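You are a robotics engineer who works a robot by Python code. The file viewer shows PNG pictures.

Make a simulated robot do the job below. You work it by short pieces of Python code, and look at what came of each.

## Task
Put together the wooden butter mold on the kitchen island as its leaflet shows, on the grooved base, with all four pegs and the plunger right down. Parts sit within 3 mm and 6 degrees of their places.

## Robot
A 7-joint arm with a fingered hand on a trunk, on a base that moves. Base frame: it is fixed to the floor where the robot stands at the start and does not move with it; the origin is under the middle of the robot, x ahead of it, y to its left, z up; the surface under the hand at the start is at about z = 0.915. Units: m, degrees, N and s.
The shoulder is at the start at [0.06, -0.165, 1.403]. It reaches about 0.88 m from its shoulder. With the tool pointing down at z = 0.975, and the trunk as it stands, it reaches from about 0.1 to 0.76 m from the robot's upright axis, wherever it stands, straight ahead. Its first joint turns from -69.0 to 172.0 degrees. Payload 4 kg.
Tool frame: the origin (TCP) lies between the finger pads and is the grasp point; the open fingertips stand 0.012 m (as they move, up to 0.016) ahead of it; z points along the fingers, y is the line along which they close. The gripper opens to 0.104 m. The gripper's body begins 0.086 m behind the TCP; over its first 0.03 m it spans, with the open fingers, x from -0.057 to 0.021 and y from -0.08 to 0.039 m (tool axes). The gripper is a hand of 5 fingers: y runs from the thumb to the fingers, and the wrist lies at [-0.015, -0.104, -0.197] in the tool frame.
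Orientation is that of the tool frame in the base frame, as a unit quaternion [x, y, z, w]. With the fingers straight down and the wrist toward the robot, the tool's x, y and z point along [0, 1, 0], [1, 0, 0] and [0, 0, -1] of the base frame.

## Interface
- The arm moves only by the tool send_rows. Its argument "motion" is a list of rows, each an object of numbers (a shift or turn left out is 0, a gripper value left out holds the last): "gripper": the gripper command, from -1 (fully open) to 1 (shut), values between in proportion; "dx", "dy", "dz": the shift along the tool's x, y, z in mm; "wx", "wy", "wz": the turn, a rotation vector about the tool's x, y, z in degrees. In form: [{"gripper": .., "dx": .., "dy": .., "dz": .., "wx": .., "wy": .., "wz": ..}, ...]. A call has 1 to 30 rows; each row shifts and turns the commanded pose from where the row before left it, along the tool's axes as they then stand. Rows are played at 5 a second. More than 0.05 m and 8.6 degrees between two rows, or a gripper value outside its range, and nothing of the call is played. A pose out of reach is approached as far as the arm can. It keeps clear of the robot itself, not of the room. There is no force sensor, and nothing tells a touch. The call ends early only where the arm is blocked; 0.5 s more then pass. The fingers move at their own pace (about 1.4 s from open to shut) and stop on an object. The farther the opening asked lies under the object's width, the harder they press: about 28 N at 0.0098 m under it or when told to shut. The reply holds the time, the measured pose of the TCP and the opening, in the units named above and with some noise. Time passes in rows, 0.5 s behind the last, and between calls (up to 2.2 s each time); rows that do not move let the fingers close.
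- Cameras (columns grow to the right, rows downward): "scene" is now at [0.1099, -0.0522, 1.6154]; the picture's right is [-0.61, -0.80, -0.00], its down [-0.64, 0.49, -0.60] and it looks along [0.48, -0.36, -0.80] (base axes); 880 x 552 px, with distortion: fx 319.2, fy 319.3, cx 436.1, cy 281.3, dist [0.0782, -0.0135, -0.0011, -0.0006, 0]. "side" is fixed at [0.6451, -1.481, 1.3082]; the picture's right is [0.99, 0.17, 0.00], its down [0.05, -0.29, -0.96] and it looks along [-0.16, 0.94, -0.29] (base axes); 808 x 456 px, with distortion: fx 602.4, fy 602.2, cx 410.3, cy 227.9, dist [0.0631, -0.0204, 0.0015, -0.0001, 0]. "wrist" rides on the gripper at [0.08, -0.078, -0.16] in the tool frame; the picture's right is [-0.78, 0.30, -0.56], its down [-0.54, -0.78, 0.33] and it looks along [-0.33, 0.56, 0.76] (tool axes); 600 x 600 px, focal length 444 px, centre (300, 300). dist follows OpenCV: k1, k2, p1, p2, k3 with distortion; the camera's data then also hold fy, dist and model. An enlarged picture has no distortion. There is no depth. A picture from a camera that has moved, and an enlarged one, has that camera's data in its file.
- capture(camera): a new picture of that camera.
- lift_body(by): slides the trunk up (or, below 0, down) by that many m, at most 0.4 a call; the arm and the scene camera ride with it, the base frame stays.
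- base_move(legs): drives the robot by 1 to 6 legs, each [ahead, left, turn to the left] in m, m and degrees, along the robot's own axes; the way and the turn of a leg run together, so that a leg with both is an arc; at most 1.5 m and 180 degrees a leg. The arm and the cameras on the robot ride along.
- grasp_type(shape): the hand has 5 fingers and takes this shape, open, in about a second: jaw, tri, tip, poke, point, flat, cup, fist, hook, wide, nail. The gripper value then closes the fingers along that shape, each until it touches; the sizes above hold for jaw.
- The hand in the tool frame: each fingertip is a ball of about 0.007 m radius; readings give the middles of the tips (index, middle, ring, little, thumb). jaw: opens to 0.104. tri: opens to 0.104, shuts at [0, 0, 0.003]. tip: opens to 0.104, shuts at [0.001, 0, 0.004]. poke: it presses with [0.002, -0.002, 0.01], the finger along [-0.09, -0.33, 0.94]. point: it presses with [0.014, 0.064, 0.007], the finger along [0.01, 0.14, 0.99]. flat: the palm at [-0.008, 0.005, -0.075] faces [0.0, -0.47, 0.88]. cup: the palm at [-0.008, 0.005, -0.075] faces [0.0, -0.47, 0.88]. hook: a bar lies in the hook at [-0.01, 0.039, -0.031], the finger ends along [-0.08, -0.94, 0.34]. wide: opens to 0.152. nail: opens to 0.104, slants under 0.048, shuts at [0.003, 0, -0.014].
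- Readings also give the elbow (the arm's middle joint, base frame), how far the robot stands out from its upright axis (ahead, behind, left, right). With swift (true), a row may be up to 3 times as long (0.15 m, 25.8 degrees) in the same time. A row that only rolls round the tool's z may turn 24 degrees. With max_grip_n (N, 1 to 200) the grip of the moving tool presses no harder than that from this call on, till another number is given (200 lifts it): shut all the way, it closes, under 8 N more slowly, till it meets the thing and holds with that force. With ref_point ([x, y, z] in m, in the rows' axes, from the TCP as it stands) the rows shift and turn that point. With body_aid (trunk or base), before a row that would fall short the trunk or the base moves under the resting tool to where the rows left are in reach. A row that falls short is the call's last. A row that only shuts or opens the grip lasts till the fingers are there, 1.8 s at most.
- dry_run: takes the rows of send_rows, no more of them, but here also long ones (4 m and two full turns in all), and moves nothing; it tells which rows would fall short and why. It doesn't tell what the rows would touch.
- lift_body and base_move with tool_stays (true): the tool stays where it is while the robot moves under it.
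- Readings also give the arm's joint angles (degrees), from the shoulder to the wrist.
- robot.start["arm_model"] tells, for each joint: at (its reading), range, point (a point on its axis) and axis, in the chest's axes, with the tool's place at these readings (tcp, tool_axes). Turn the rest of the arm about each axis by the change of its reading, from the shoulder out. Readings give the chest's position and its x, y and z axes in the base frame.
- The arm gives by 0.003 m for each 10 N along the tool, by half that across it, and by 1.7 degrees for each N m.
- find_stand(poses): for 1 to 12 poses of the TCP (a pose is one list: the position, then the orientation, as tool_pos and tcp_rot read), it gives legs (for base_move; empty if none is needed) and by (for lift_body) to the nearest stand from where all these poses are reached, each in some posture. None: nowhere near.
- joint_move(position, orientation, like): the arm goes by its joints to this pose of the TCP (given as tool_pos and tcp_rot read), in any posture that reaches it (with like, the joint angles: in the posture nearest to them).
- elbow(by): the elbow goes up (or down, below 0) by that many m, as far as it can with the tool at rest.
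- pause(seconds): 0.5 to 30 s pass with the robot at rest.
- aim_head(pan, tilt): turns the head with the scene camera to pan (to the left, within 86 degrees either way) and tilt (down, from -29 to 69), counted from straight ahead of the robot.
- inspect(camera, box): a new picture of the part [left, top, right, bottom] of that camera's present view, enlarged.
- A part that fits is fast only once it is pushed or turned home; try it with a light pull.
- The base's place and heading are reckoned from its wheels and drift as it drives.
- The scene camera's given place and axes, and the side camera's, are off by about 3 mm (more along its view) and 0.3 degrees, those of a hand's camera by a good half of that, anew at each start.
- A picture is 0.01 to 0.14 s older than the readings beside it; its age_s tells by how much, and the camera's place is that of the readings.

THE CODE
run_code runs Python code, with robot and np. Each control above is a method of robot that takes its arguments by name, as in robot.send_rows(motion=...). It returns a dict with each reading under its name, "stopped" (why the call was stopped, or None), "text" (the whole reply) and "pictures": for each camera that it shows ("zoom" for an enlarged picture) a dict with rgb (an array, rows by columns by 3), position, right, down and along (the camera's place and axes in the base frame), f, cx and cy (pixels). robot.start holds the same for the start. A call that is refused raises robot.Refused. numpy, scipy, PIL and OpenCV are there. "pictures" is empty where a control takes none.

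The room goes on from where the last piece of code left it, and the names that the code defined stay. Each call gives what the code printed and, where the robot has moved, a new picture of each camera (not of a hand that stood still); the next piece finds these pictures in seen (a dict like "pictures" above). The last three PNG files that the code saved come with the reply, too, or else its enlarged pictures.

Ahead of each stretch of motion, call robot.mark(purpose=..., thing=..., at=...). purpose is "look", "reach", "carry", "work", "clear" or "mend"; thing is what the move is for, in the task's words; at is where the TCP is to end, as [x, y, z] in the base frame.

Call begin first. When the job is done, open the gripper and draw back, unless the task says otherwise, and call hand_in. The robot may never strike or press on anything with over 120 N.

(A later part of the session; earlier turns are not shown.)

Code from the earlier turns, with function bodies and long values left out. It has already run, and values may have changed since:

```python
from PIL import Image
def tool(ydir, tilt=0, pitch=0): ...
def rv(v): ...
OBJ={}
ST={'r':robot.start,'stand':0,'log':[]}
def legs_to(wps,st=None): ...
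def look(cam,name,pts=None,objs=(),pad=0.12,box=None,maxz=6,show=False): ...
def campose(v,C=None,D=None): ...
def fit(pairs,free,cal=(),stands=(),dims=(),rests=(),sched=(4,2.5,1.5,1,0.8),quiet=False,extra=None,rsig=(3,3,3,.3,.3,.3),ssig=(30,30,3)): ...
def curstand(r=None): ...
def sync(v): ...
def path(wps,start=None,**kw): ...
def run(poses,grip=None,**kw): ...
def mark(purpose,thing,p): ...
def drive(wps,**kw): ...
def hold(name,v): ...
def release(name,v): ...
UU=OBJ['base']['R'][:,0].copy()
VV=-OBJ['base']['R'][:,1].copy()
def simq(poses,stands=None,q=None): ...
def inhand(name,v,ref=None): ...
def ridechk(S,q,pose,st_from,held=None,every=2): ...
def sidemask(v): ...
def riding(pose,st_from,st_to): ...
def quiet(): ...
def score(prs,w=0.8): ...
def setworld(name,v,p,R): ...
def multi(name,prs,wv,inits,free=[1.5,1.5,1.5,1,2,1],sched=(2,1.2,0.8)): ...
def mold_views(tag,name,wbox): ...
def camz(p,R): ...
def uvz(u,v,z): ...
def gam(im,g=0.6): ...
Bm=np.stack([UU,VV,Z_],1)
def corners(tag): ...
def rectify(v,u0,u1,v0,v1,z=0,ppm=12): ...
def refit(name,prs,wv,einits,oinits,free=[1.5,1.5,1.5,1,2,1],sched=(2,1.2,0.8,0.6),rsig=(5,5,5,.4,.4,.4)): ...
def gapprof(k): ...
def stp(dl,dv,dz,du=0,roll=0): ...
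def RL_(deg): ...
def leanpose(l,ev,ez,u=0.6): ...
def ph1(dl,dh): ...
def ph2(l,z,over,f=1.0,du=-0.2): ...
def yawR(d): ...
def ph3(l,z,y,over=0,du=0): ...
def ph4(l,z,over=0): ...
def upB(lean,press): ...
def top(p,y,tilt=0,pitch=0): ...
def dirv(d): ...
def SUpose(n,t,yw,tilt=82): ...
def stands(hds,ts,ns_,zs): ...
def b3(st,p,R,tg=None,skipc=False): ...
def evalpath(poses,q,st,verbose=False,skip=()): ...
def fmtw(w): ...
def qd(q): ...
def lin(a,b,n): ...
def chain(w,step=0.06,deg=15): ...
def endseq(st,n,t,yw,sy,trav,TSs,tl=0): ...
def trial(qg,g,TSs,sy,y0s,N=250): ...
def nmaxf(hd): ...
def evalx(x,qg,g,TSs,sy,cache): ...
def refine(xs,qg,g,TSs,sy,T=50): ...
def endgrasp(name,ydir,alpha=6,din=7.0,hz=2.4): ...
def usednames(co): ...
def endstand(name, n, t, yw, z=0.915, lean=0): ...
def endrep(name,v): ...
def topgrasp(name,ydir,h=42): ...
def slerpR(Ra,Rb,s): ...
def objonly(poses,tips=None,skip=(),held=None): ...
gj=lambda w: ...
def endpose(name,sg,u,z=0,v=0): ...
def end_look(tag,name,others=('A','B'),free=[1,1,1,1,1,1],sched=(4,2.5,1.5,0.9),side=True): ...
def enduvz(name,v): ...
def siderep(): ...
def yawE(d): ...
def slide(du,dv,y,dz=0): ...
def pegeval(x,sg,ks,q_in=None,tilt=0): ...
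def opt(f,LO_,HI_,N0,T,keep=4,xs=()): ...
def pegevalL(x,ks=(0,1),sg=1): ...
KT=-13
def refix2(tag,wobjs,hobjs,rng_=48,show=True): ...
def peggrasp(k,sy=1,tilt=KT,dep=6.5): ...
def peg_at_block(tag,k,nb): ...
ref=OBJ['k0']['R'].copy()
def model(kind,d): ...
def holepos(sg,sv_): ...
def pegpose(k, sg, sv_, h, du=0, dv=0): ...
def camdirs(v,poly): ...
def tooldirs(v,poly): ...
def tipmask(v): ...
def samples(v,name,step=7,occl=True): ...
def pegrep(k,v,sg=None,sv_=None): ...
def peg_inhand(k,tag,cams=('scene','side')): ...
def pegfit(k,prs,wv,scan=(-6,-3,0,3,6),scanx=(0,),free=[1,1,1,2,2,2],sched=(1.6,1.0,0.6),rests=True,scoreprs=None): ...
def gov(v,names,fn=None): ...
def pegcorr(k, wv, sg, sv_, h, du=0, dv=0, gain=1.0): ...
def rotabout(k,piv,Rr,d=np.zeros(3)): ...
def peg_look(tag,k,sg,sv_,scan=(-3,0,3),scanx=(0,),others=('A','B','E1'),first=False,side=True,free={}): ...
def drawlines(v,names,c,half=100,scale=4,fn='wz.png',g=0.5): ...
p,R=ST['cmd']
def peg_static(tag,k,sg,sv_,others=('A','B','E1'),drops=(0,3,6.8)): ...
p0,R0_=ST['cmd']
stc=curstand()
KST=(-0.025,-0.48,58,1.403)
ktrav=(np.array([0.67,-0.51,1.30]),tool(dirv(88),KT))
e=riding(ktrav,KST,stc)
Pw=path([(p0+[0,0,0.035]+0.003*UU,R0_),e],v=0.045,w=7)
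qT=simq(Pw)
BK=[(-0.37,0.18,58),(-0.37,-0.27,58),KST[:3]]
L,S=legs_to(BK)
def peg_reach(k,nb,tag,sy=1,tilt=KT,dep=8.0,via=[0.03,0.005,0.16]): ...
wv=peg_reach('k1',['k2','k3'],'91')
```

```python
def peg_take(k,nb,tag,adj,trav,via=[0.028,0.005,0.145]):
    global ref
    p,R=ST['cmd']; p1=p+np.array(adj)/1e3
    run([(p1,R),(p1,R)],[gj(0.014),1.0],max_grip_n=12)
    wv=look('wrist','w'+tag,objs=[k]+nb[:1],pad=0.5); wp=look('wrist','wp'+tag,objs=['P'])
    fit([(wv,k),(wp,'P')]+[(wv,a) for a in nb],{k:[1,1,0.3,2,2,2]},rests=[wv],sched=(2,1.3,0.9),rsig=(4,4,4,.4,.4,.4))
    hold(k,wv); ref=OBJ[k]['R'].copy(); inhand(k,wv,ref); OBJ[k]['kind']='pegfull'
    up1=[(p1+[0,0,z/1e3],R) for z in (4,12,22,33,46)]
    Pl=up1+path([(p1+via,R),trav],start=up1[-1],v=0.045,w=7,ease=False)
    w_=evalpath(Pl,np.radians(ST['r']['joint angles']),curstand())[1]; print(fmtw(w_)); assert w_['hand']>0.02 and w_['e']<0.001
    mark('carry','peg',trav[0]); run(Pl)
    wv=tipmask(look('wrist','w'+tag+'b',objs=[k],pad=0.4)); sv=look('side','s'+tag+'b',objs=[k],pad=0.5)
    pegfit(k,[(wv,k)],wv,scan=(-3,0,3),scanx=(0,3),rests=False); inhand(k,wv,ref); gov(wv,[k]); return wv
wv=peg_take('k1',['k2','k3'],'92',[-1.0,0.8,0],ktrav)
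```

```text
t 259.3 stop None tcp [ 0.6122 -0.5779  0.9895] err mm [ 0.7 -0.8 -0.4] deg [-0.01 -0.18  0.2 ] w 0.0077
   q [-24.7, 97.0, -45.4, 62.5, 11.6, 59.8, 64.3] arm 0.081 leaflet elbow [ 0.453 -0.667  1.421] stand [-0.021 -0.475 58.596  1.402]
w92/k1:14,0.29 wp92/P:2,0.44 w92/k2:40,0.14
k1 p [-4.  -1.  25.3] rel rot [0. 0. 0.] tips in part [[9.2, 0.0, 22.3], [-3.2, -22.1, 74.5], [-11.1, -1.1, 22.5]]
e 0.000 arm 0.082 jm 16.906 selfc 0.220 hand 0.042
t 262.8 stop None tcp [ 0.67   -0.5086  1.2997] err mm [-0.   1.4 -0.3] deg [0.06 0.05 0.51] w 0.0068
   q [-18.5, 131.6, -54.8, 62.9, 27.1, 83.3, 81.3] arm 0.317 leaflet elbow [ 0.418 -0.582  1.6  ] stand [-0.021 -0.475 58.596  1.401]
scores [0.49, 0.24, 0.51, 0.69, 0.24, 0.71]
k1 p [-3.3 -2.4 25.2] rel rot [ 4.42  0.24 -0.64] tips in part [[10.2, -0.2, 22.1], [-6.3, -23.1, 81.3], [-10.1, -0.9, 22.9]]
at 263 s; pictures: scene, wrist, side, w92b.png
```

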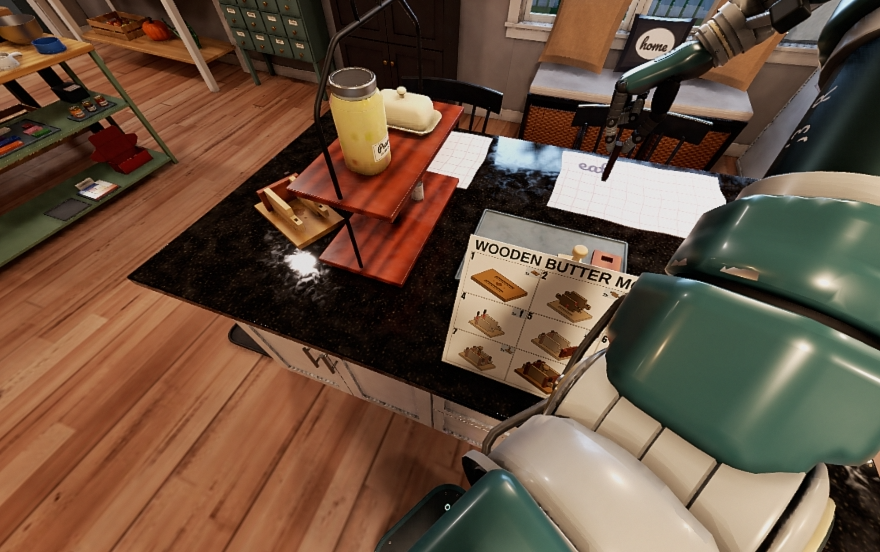

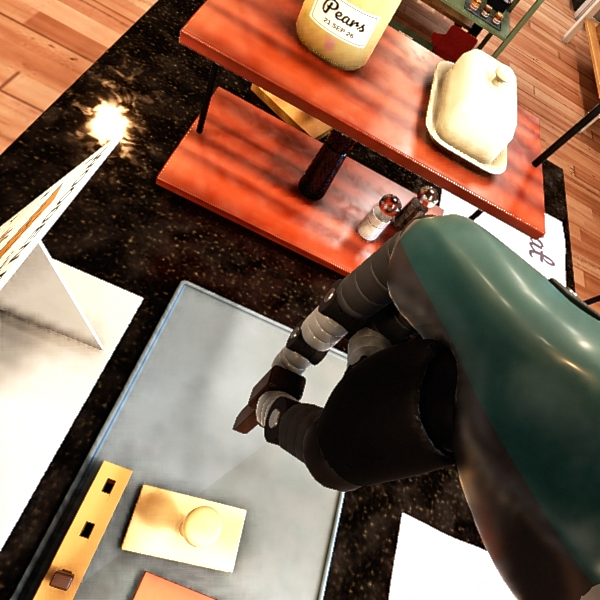

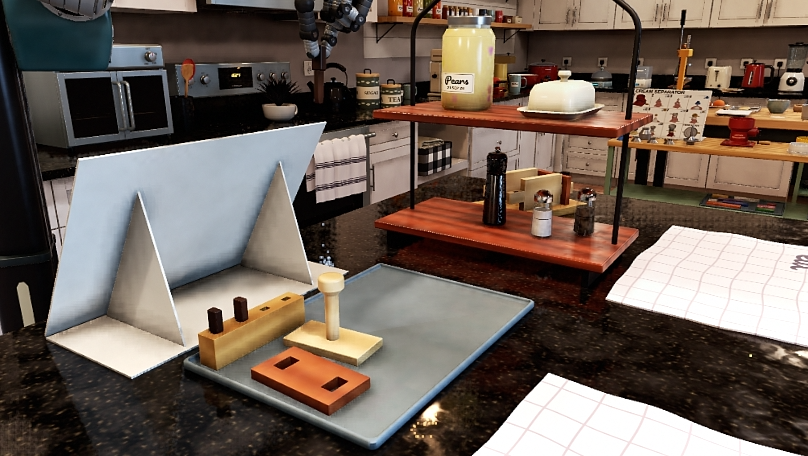

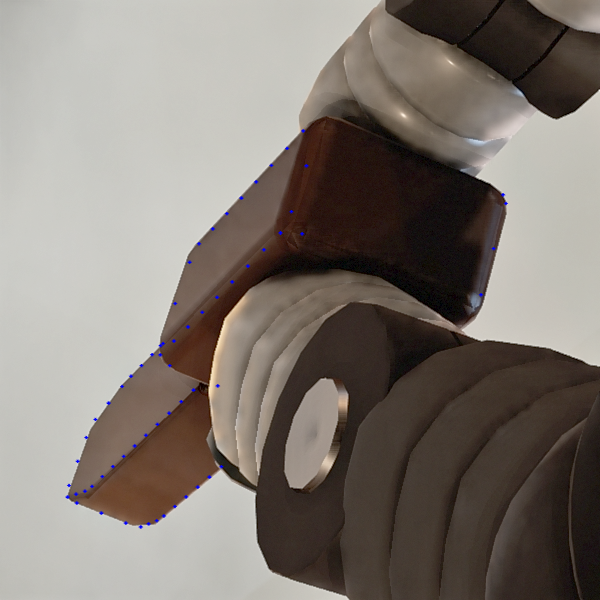

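```python
KMS=(-0.015,0.43,58,1.403); FW=[(-0.37,-0.27,58),(-0.37,0.18,58),KMS[:3]]; L,S=legs_to(FW); ridechk(S,np.radians(ST['r']['joint angles']),ST['cmd'],curstand(),held='k1',every=3)
mark('carry','peg',pegpose('k1',1,-1,6)[0])
r=drive(FW)
wv=refix2('93',['E1','A','B','base'],['base','E1','B'],show=False)
w_=tipmask(look('wrist','w93p',objs=['k1'],pad=0.4)); h_=look('scene','h93p',objs=['k1'],pad=0.5); s_=look('side','s93p',objs=['k1'],pad=0.5)
pegfit('k1',[(w_,'k1'),(h_,'k1'),(s_,'k1')],w_,scan=(-2,0,2,4),scanx=(0,)); inhand('k1',w_,ref); sync(w_)
pre=pegpose('k1',1,-1,6,du=2.0,dv=0.3)
Pm=path([(pre[0]+[0,0,0.06]+0.008*UU,pre[1]),pre],v=0.04); w2=evalpath(Pm+[pegpose('k1',1,-1,-34)],np.radians(ST['r']['joint angles']),curstand()); print(fmtw(w2[1]),qd(w2[0])); m=objonly(Pm,held='k1')
assert w2[1]['e']<0.001 and w2[1]['hand']>0.03 and m>0.002 and abs(OBJ['k1']['p'][2]-0.0255)<0.003
r=run(Pm)
wv,d=peg_look('94','k1',1,-1,first=True,scanx=(0,))
```

```text
arm leaflet300 leaflet260 leaflet252 leaflet278 frame216 frame120 frame95 frame95 frame150 frame208
0:leaflet133 1:leaflet102 2:leaflet74 3:leaflet55 4:leaflet51 5:leaflet65 6:leaflet91 7:leaflet122 8:leaflet152 9:leaflet182 10:leaflet187 11:frame164 12:frame130 13:frame104 14:frame91 15:frame91 16:frame86 17:frame82 18:frame83 19:frame95 20:frame83 21:frame83 22:frame96 23:frame117 24:frame140 25:frame156 26:frame175 27:jar199 28:frame224 29:k0231
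foot 0.316
legs [[-0.009, 0.4052, -0.6], [0.3816, 0.2385, 0.0], [0.4001, -0.1686, 0.0]]
t 270.7 stop None tcp [0.6701 0.396  1.3024] err mm [0. 0. 0.] deg [0. 0. 0.] w 0.0072
   q [-18.5, 132.3, -55.5, 63.7, 27.7, 82.8, 80.9] arm 0.265 frame elbow [0.422 0.323 1.602] stand [-0.016  0.427 58.796  1.4  ]
w93/E1:72,0.23 w93/A:24,0.39 w93/B:74,0.52 w93/base:86,0.05 h93/base:57,0.03 h93/E1:72,0.27 h93/B:43,0.28
sync [0.6715 0.3903 1.3   ] terr [-0.03 -0.76 -2.36  0.1   0.06  0.04]
drift change [ 1.88  4.13 -0.76] [-0.014  0.431 58.031  1.4  ]
scores [0.36, 0.26, 0.18, 0.18]
k1 p [-4.4 -2.3 25. ] rel rot [ 2.65 -0.65 -0.98] tips in part [[9.8, -0.0, 22.0], [-3.8, -23.3, 81.1], [-11.1, -0.4, 21.6]]
sync [0.6724 0.3911 1.3001] terr [ 0.89  0.1  -2.28 -0.01 -0.17 -0.  ]
e 0.000 arm 0.085 jm 15.536 selfc 0.216 hand 0.081 [-16 103 -59  73  34  47  68]
k0216 B186 B147 B108 E169 E129 E17 E14
t 273.4 stop None tcp [0.6392 0.3525 1.0518] err mm [ 1.9 -1.1 -1.3] deg [ 0.14 -0.16  0.09] w 0.0072
   q [-12.7, 110.0, -62.7, 78.1, 36.8, 48.7, 68.8] arm 0.099 shelfU elbow [0.45  0.247 1.496] stand [-0.014  0.431 58.031  1.401]
scores [0.53, 0.53, 0.53]
k1 tip-hole (u,v,z) [3.34 1.42 7.6 ] top leans u -1.7 v 0.2 yaw -0.1
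k1 p [-4.3 -1.9 24.2] rel rot [ 0.98 -0.93 -1.14] tips in part [[10.1, 0.0, 21.0], [-1.7, -23.6, 80.3], [-10.8, -0.4, 21.1]]
true-cmd (uvz) [-0.18  1.3   0.78] terr [ 0.88  0.5  -0.27  0.08  0.39  0.07]
at 273 s; pictures: scene, wrist, side, w94.png, h94.png, s94.png
```

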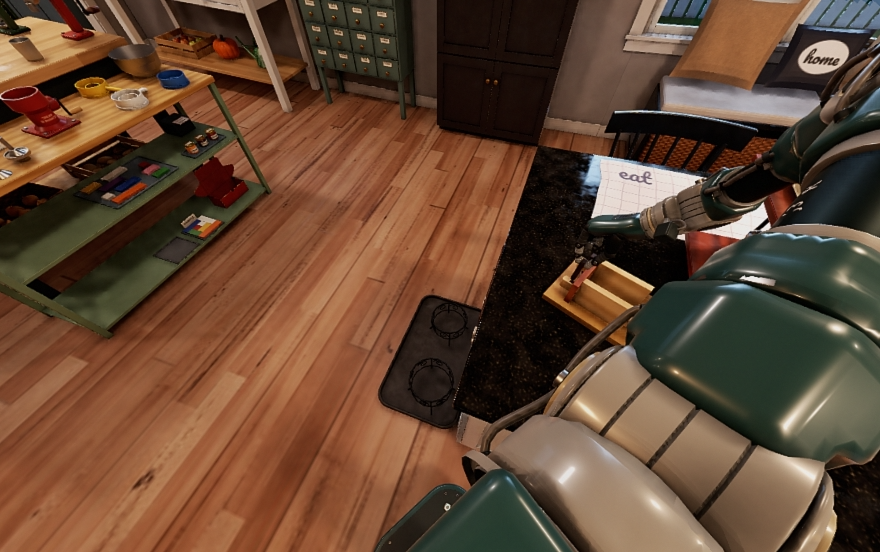

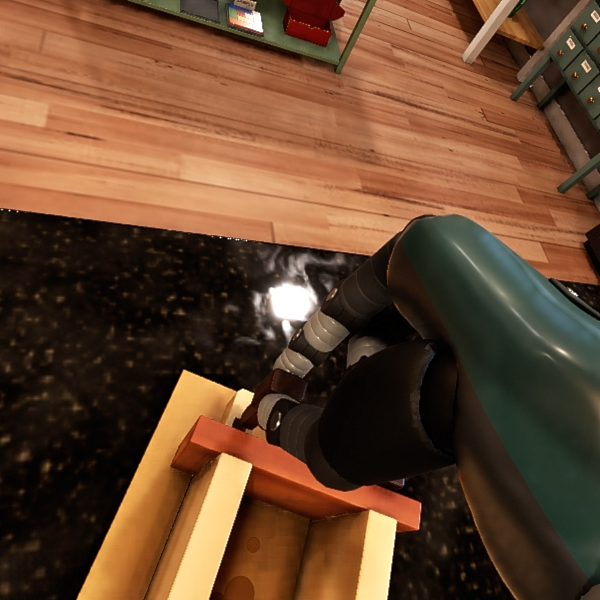

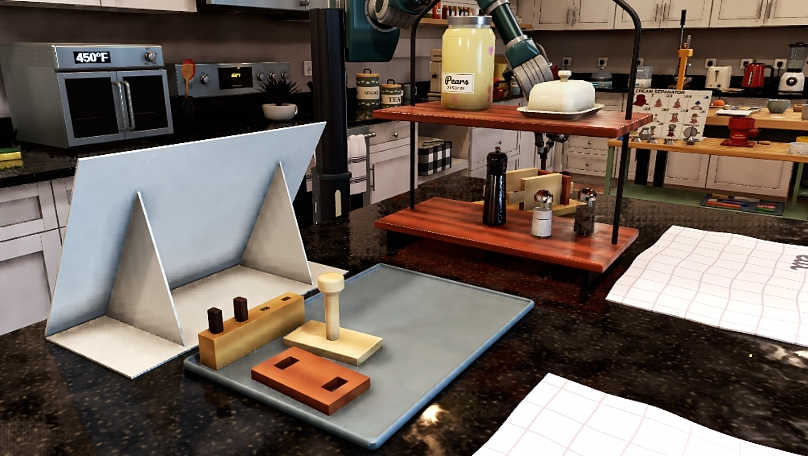

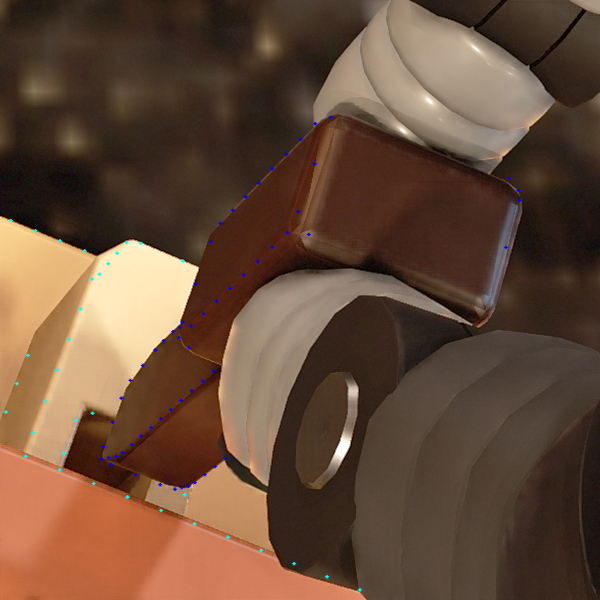

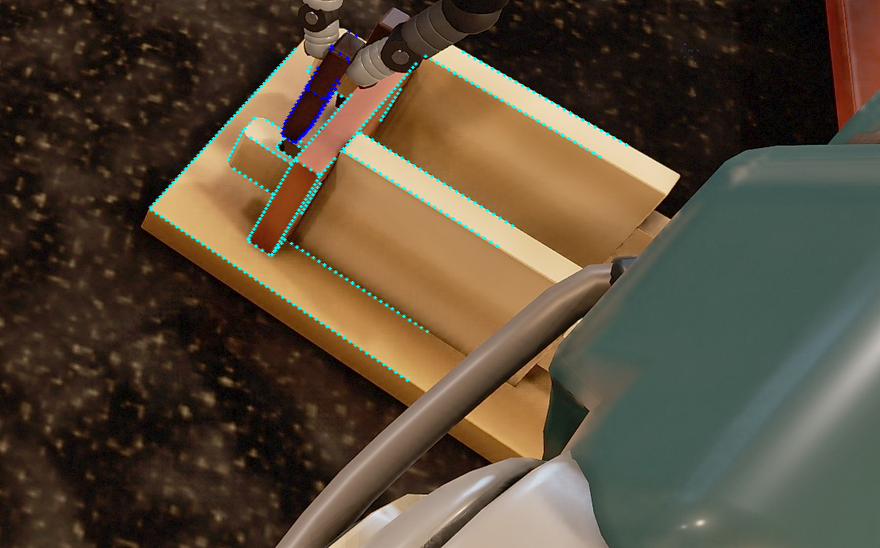

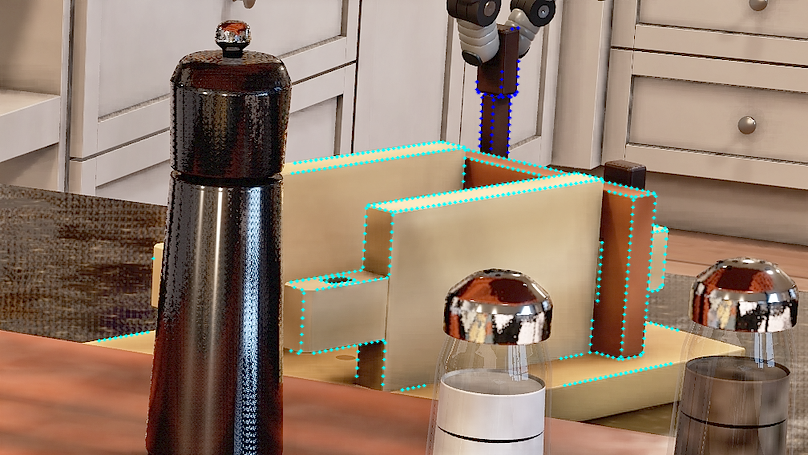

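```python
import inspect as _i
pc=pegcorr('k1',wv,1,-1,2.0,du=0.2,dv=0.4)
print('move uvz',((pc[0]-ST['cmd'][0])@Bm*1e3).round(2),'rot',np.degrees(np.linalg.norm(rv(pc[1]@ST['cmd'][1].T))) if 'rv' in globals() else None)
mark('carry','peg (left end board, near side)',pc[0])
run(path([pc],v=0.004,w=1.2))
wv,d=peg_look('95','k1',1,-1)
```

```text
move uvz [-1.21 -1.19 -5.62] rot 171.887338539247
t 274.2 stop None tcp [0.6378 0.3529 1.0472] err mm [ 2.  -0.1 -0.2] deg [-0.02 -0.04  0.11] w 0.0072
   q [-14.2, 110.0, -61.1, 78.2, 35.1, 47.2, 70.4] arm 0.103 shelfU elbow [0.452 0.25  1.495] stand [-0.014  0.431 58.008  1.401]
scores [0.48, 0.49, 0.49]
k1 tip-hole (u,v,z) [-0.07  0.54  1.67] top leans u -0.1 v -0.0 yaw 0.1
k1 p [-4.4 -1.8 24.5] rel rot [ 0.75 -0.9  -1.37] tips in part [[10.1, 0.1, 21.2], [-1.5, -23.5, 80.6], [-10.8, -0.3, 21.4]]
true-cmd (uvz) [-0.51  1.35  0.71] terr [ 0.7  -0.77 -1.42  0.05  0.33  0.01]
at 274 s; pictures: scene, wrist, side, w95.png, h95.png, s95.png
```

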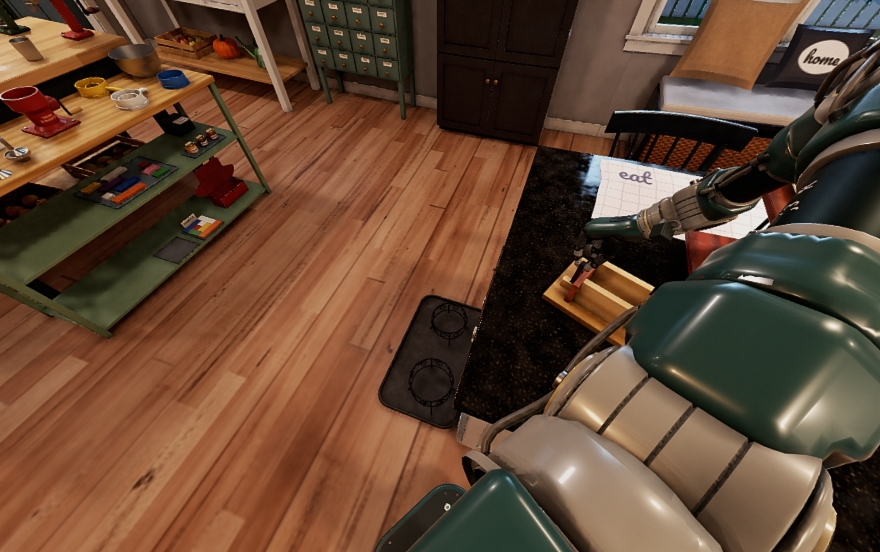

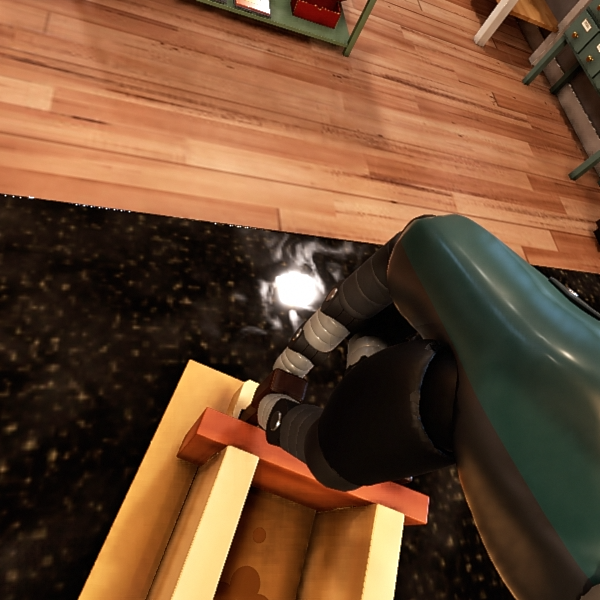

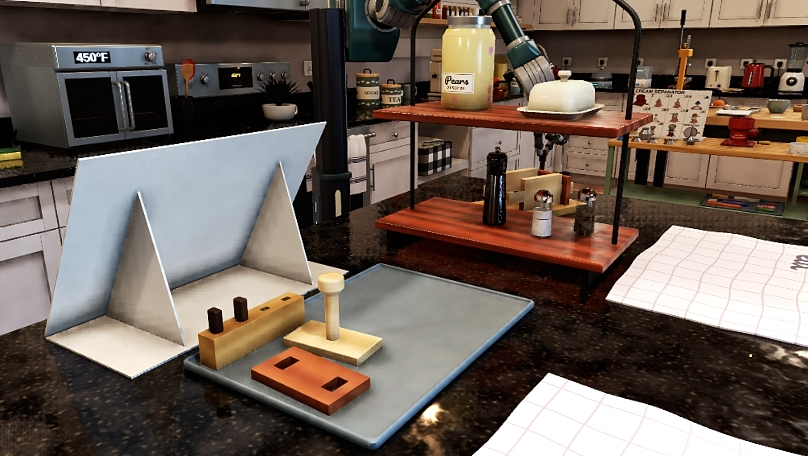

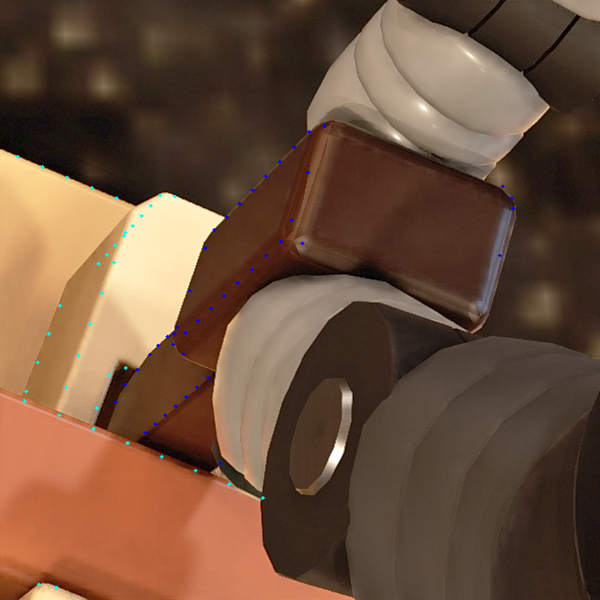

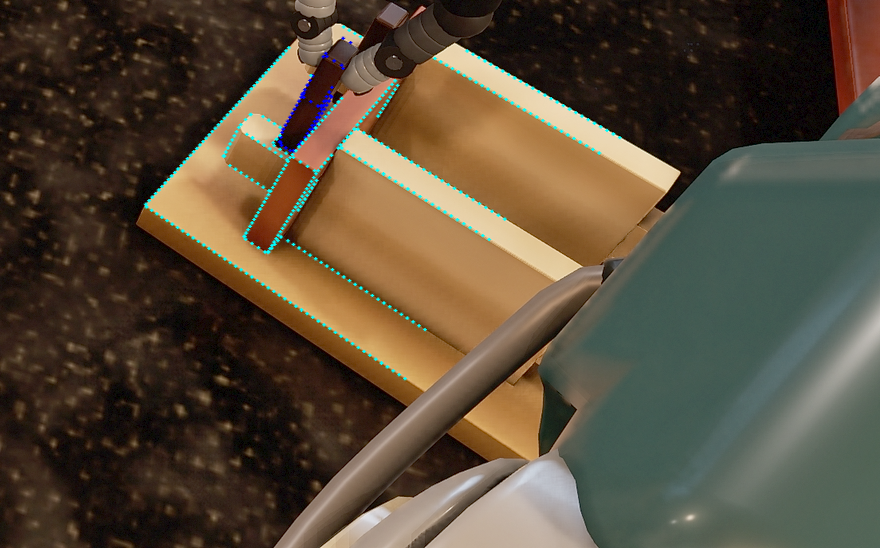

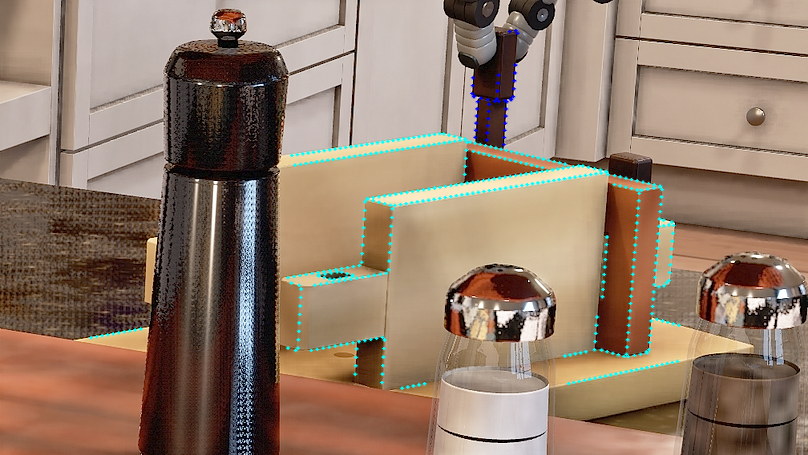

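```python
H,_=holepos(1,-1)
c=wv.pr(H,*campose(wv)); print(c)
drawlines(wv,[('k1',(0,255,0)),('B',(0,200,255))],c,half=100,scale=4)
Image.fromarray(gam(np.array(Image.fromarray(wv.rgb).crop((int(c[0])-100,int(c[1])-100,int(c[0])+100,int(c[1])+100)).resize((800,800),Image.BICUBIC)),0.5)).save('wz0.png')
```

```text
[133.4655 442.2576]
at 274 s; pictures: wz.png, wz0.png
```

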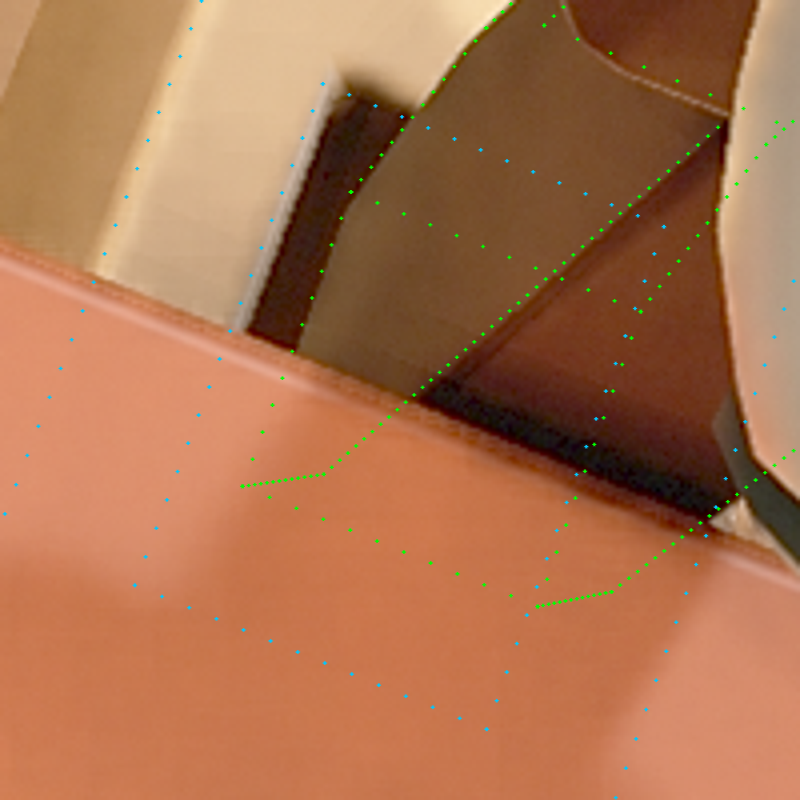

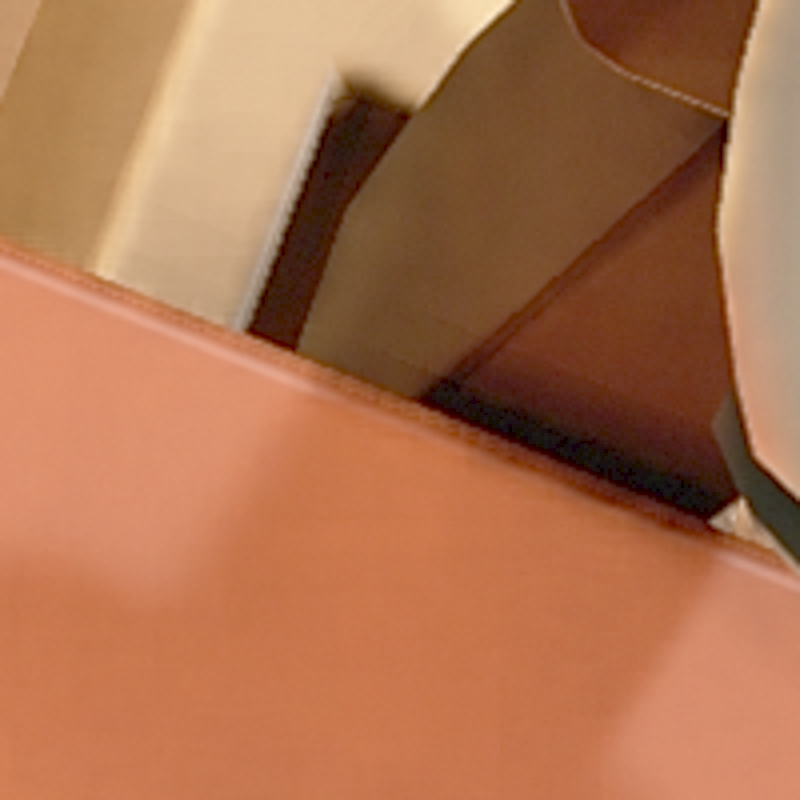

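```python
p,R=ST['cmd']; tgt=(p-[0,0,0.0045]-0.0001*VV,R)
mark('work','peg (left end board, near side)',tgt[0]-[0,0,0.026])
run(path([tgt],v=0.004,w=1.2))
wv,d=peg_look('96','k1',1,-1)
```

```text
t 275.1 stop None tcp [0.6366 0.3524 1.0405] err mm [ 0.9 -0.6 -2.4] deg [-0.04 -0.01  0.01] w 0.0072
   q [-14.3, 109.3, -60.9, 78.0, 34.9, 46.8, 70.2] arm 0.101 shelfU elbow [0.452 0.249 1.491] stand [-0.014  0.431 57.993  1.401]
scores [0.47, 0.49, 0.48]
k1 tip-hole (u,v,z) [-0.48  0.45 -2.93] top leans u -0.3 v -0.0 yaw 0.1
k1 p [-4.4 -1.8 24.4] rel rot [ 0.55 -0.89 -1.37] tips in part [[10.1, 0.1, 21.0], [-1.3, -23.5, 80.5], [-10.8, -0.3, 21.4]]
true-cmd (uvz) [-1.1   1.32  0.49] terr [ 1.65 -0.82  0.53  0.06  0.27  0.12]
at 275 s; pictures: scene, wrist, side, w96.png, h96.png, s96.png
```

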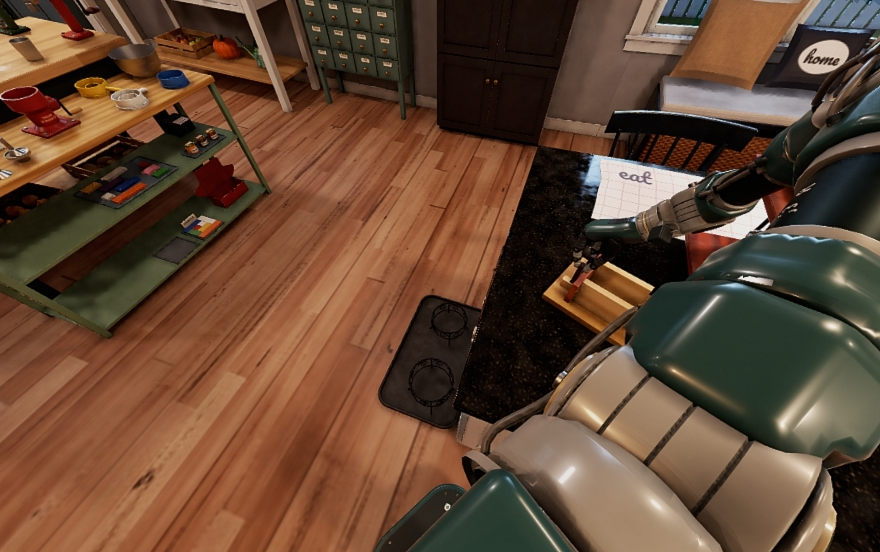

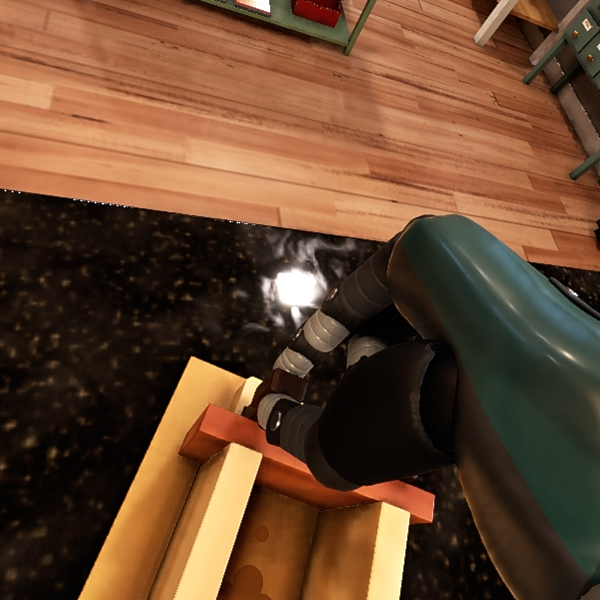

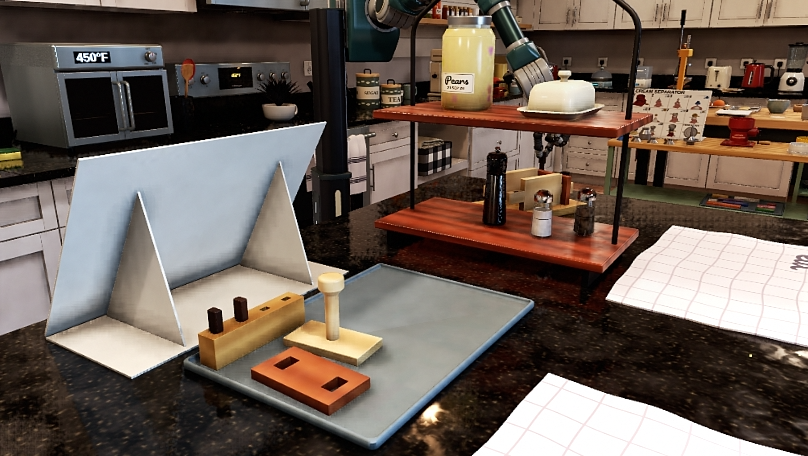

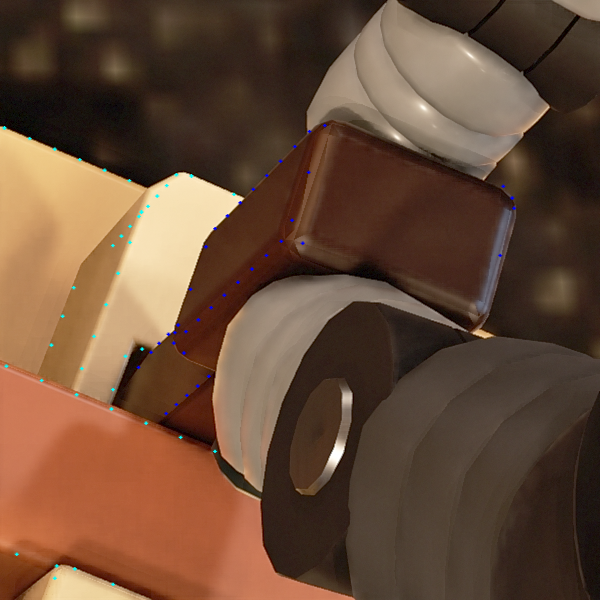

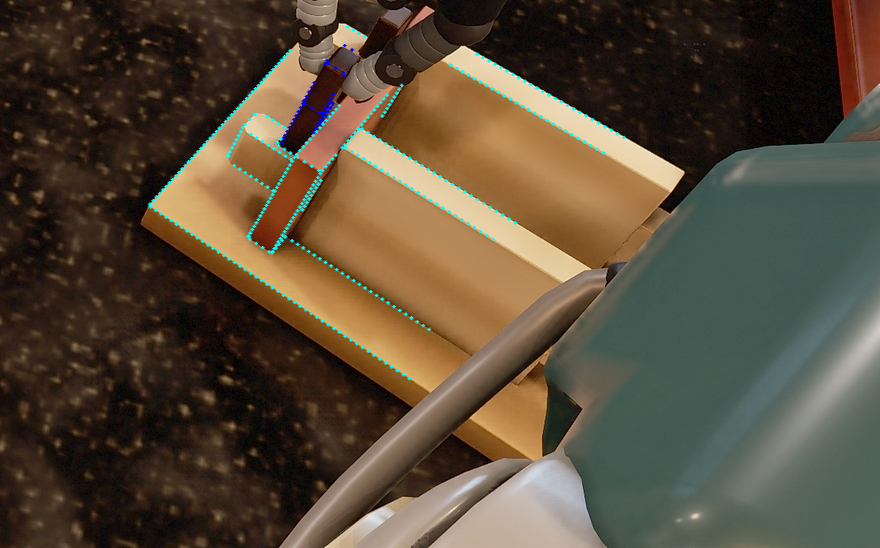

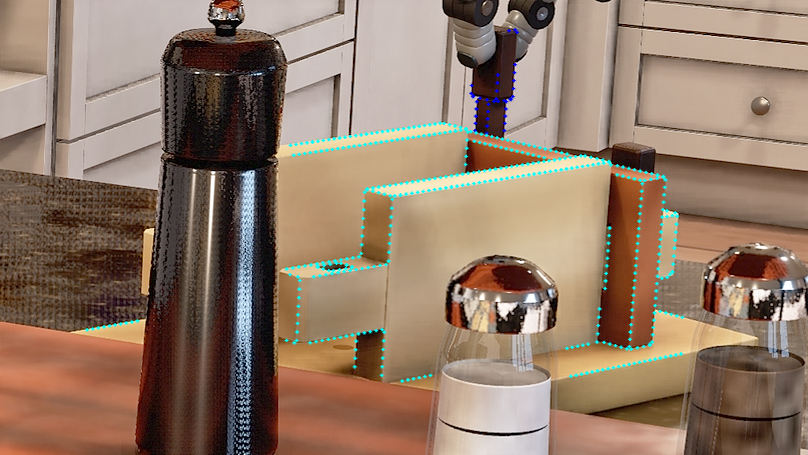

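```python
p,R=ST['cmd']; tgt=(p-[0,0,0.013]+0.0004*UU,R)
run(path([tgt],v=0.006,w=1.2))
wv,d=peg_look('97','k1',1,-1)
```

```text
t 276.1 stop None tcp [0.6381 0.3536 1.0285] err mm [ 2.3  0.2 -1.5] deg [ 0.01 -0.05  0.  ] w 0.0072
   q [-15.1, 107.1, -59.5, 76.4, 33.7, 46.2, 70.4] arm 0.097 shelfU elbow [0.454 0.246 1.479] stand [-0.014  0.431 57.985  1.401]
scores [0.33, 0.43, 0.42]
k1 tip-hole (u,v,z) [  0.18   0.67 -16.04] top leans u -0.1 v 0.2 yaw 0.1
k1 p [-4.2 -1.8 24.2] rel rot [ 0.71 -0.69 -1.39] tips in part [[10.1, 0.0, 20.8], [-1.4, -23.3, 80.3], [-10.8, -0.4, 21.1]]
true-cmd (uvz) [-0.74  1.87  0.15] terr [ 0.88 -1.6  -0.72  0.05  0.35  0.09]
at 276 s; pictures: scene, wrist, side, w97.png, h97.png, s97.png
```

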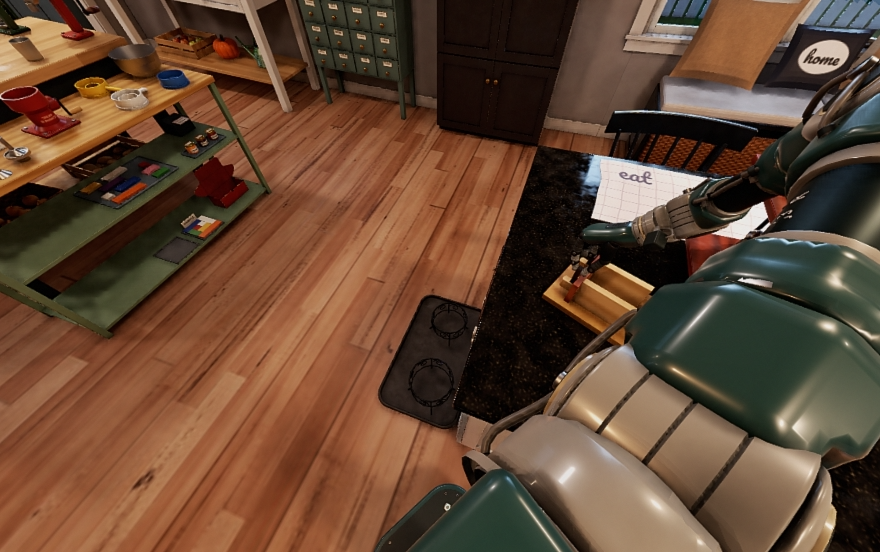

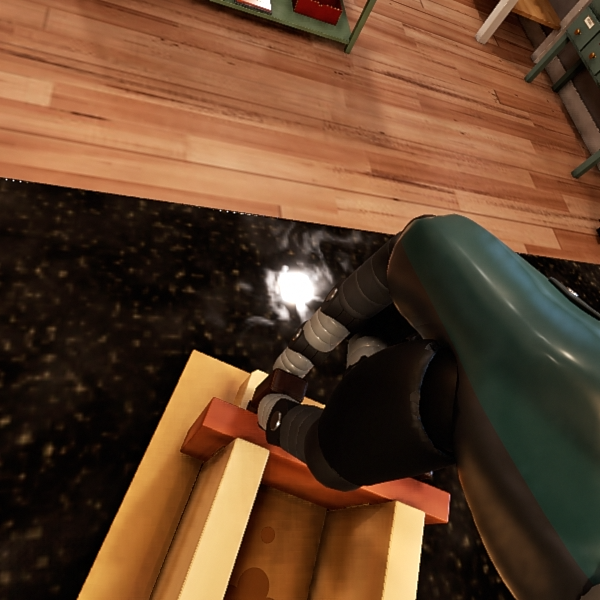

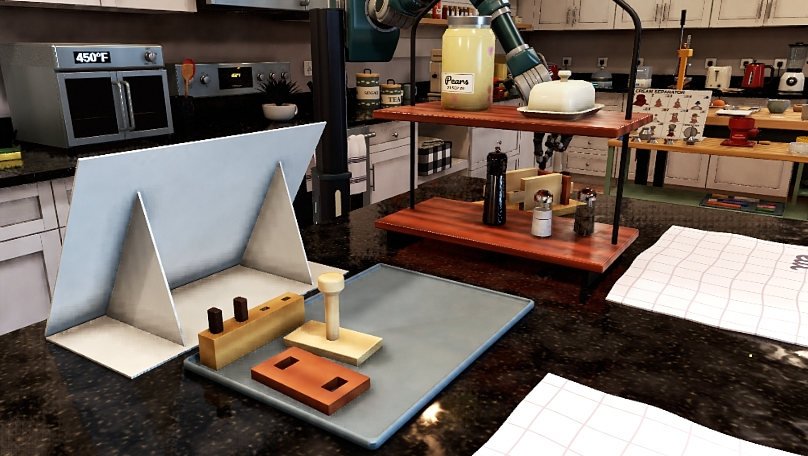

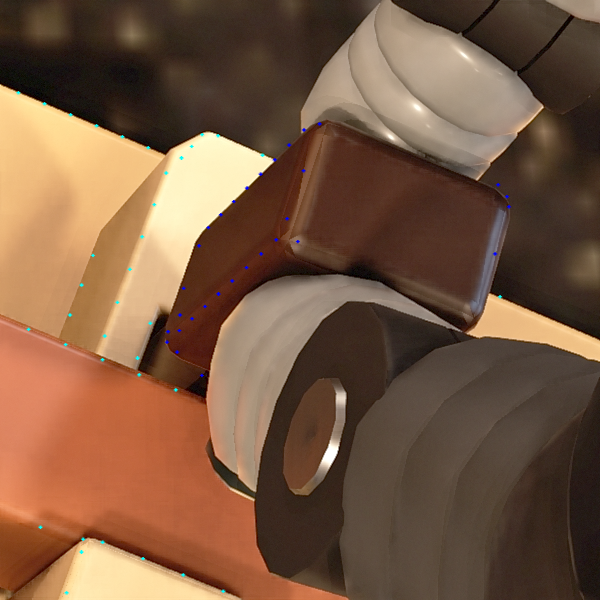

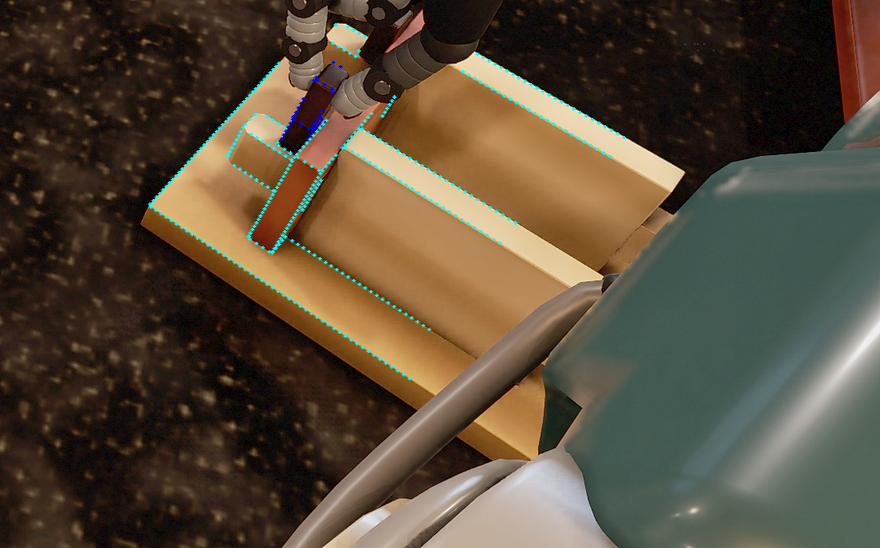

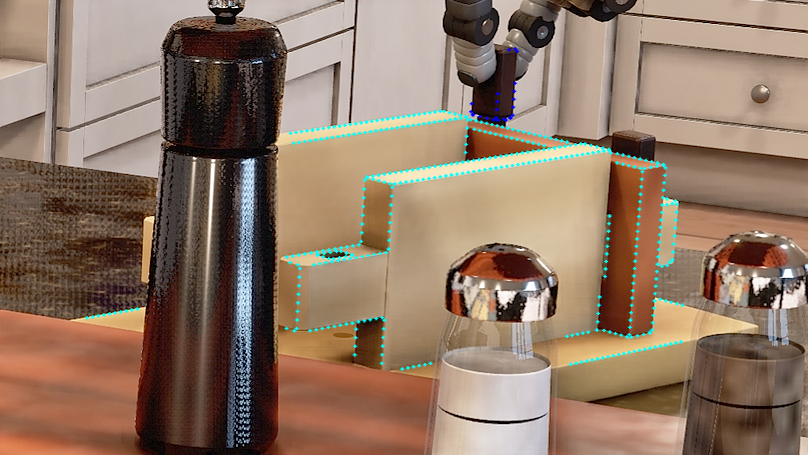

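```python
p,R=ST['cmd']; tgt=(p-[0,0,0.012]-0.0004*VV,R)
run(path([tgt],v=0.006,w=1.2))
OBJ['k1']['p']
wv,d=peg_look('98','k1',1,-1)
```

```text
t 277.2 stop None tcp [0.6362 0.3536 1.017 ] err mm [ 0.8  0.1 -1. ] deg [-0.06  0.02  0.13] w 0.0072
   q [-15.4, 105.4, -58.5, 75.6, 32.9, 45.3, 70.3] arm 0.096 shelfU elbow [0.455 0.243 1.469] stand [-0.014  0.432 57.981  1.401]
scores [0.39, 0.45, 0.37]
k1 tip-hole (u,v,z) [  0.15  -0.56 -28.23] top leans u 0.1 v -0.2 yaw 0.5
k1 p [-4.5 -1.9 24.5] rel rot [ 1.05 -0.98 -1.66] tips in part [[10.1, 0.1, 21.3], [-1.9, -23.5, 80.6], [-10.8, -0.2, 21.5]]
true-cmd (uvz) [-0.54  0.53  0.41] terr [ 1.28 -0.62 -1.01  0.09  0.19 -0.02]
at 277 s; pictures: scene, wrist, side, w98.png, h98.png, s98.png
```

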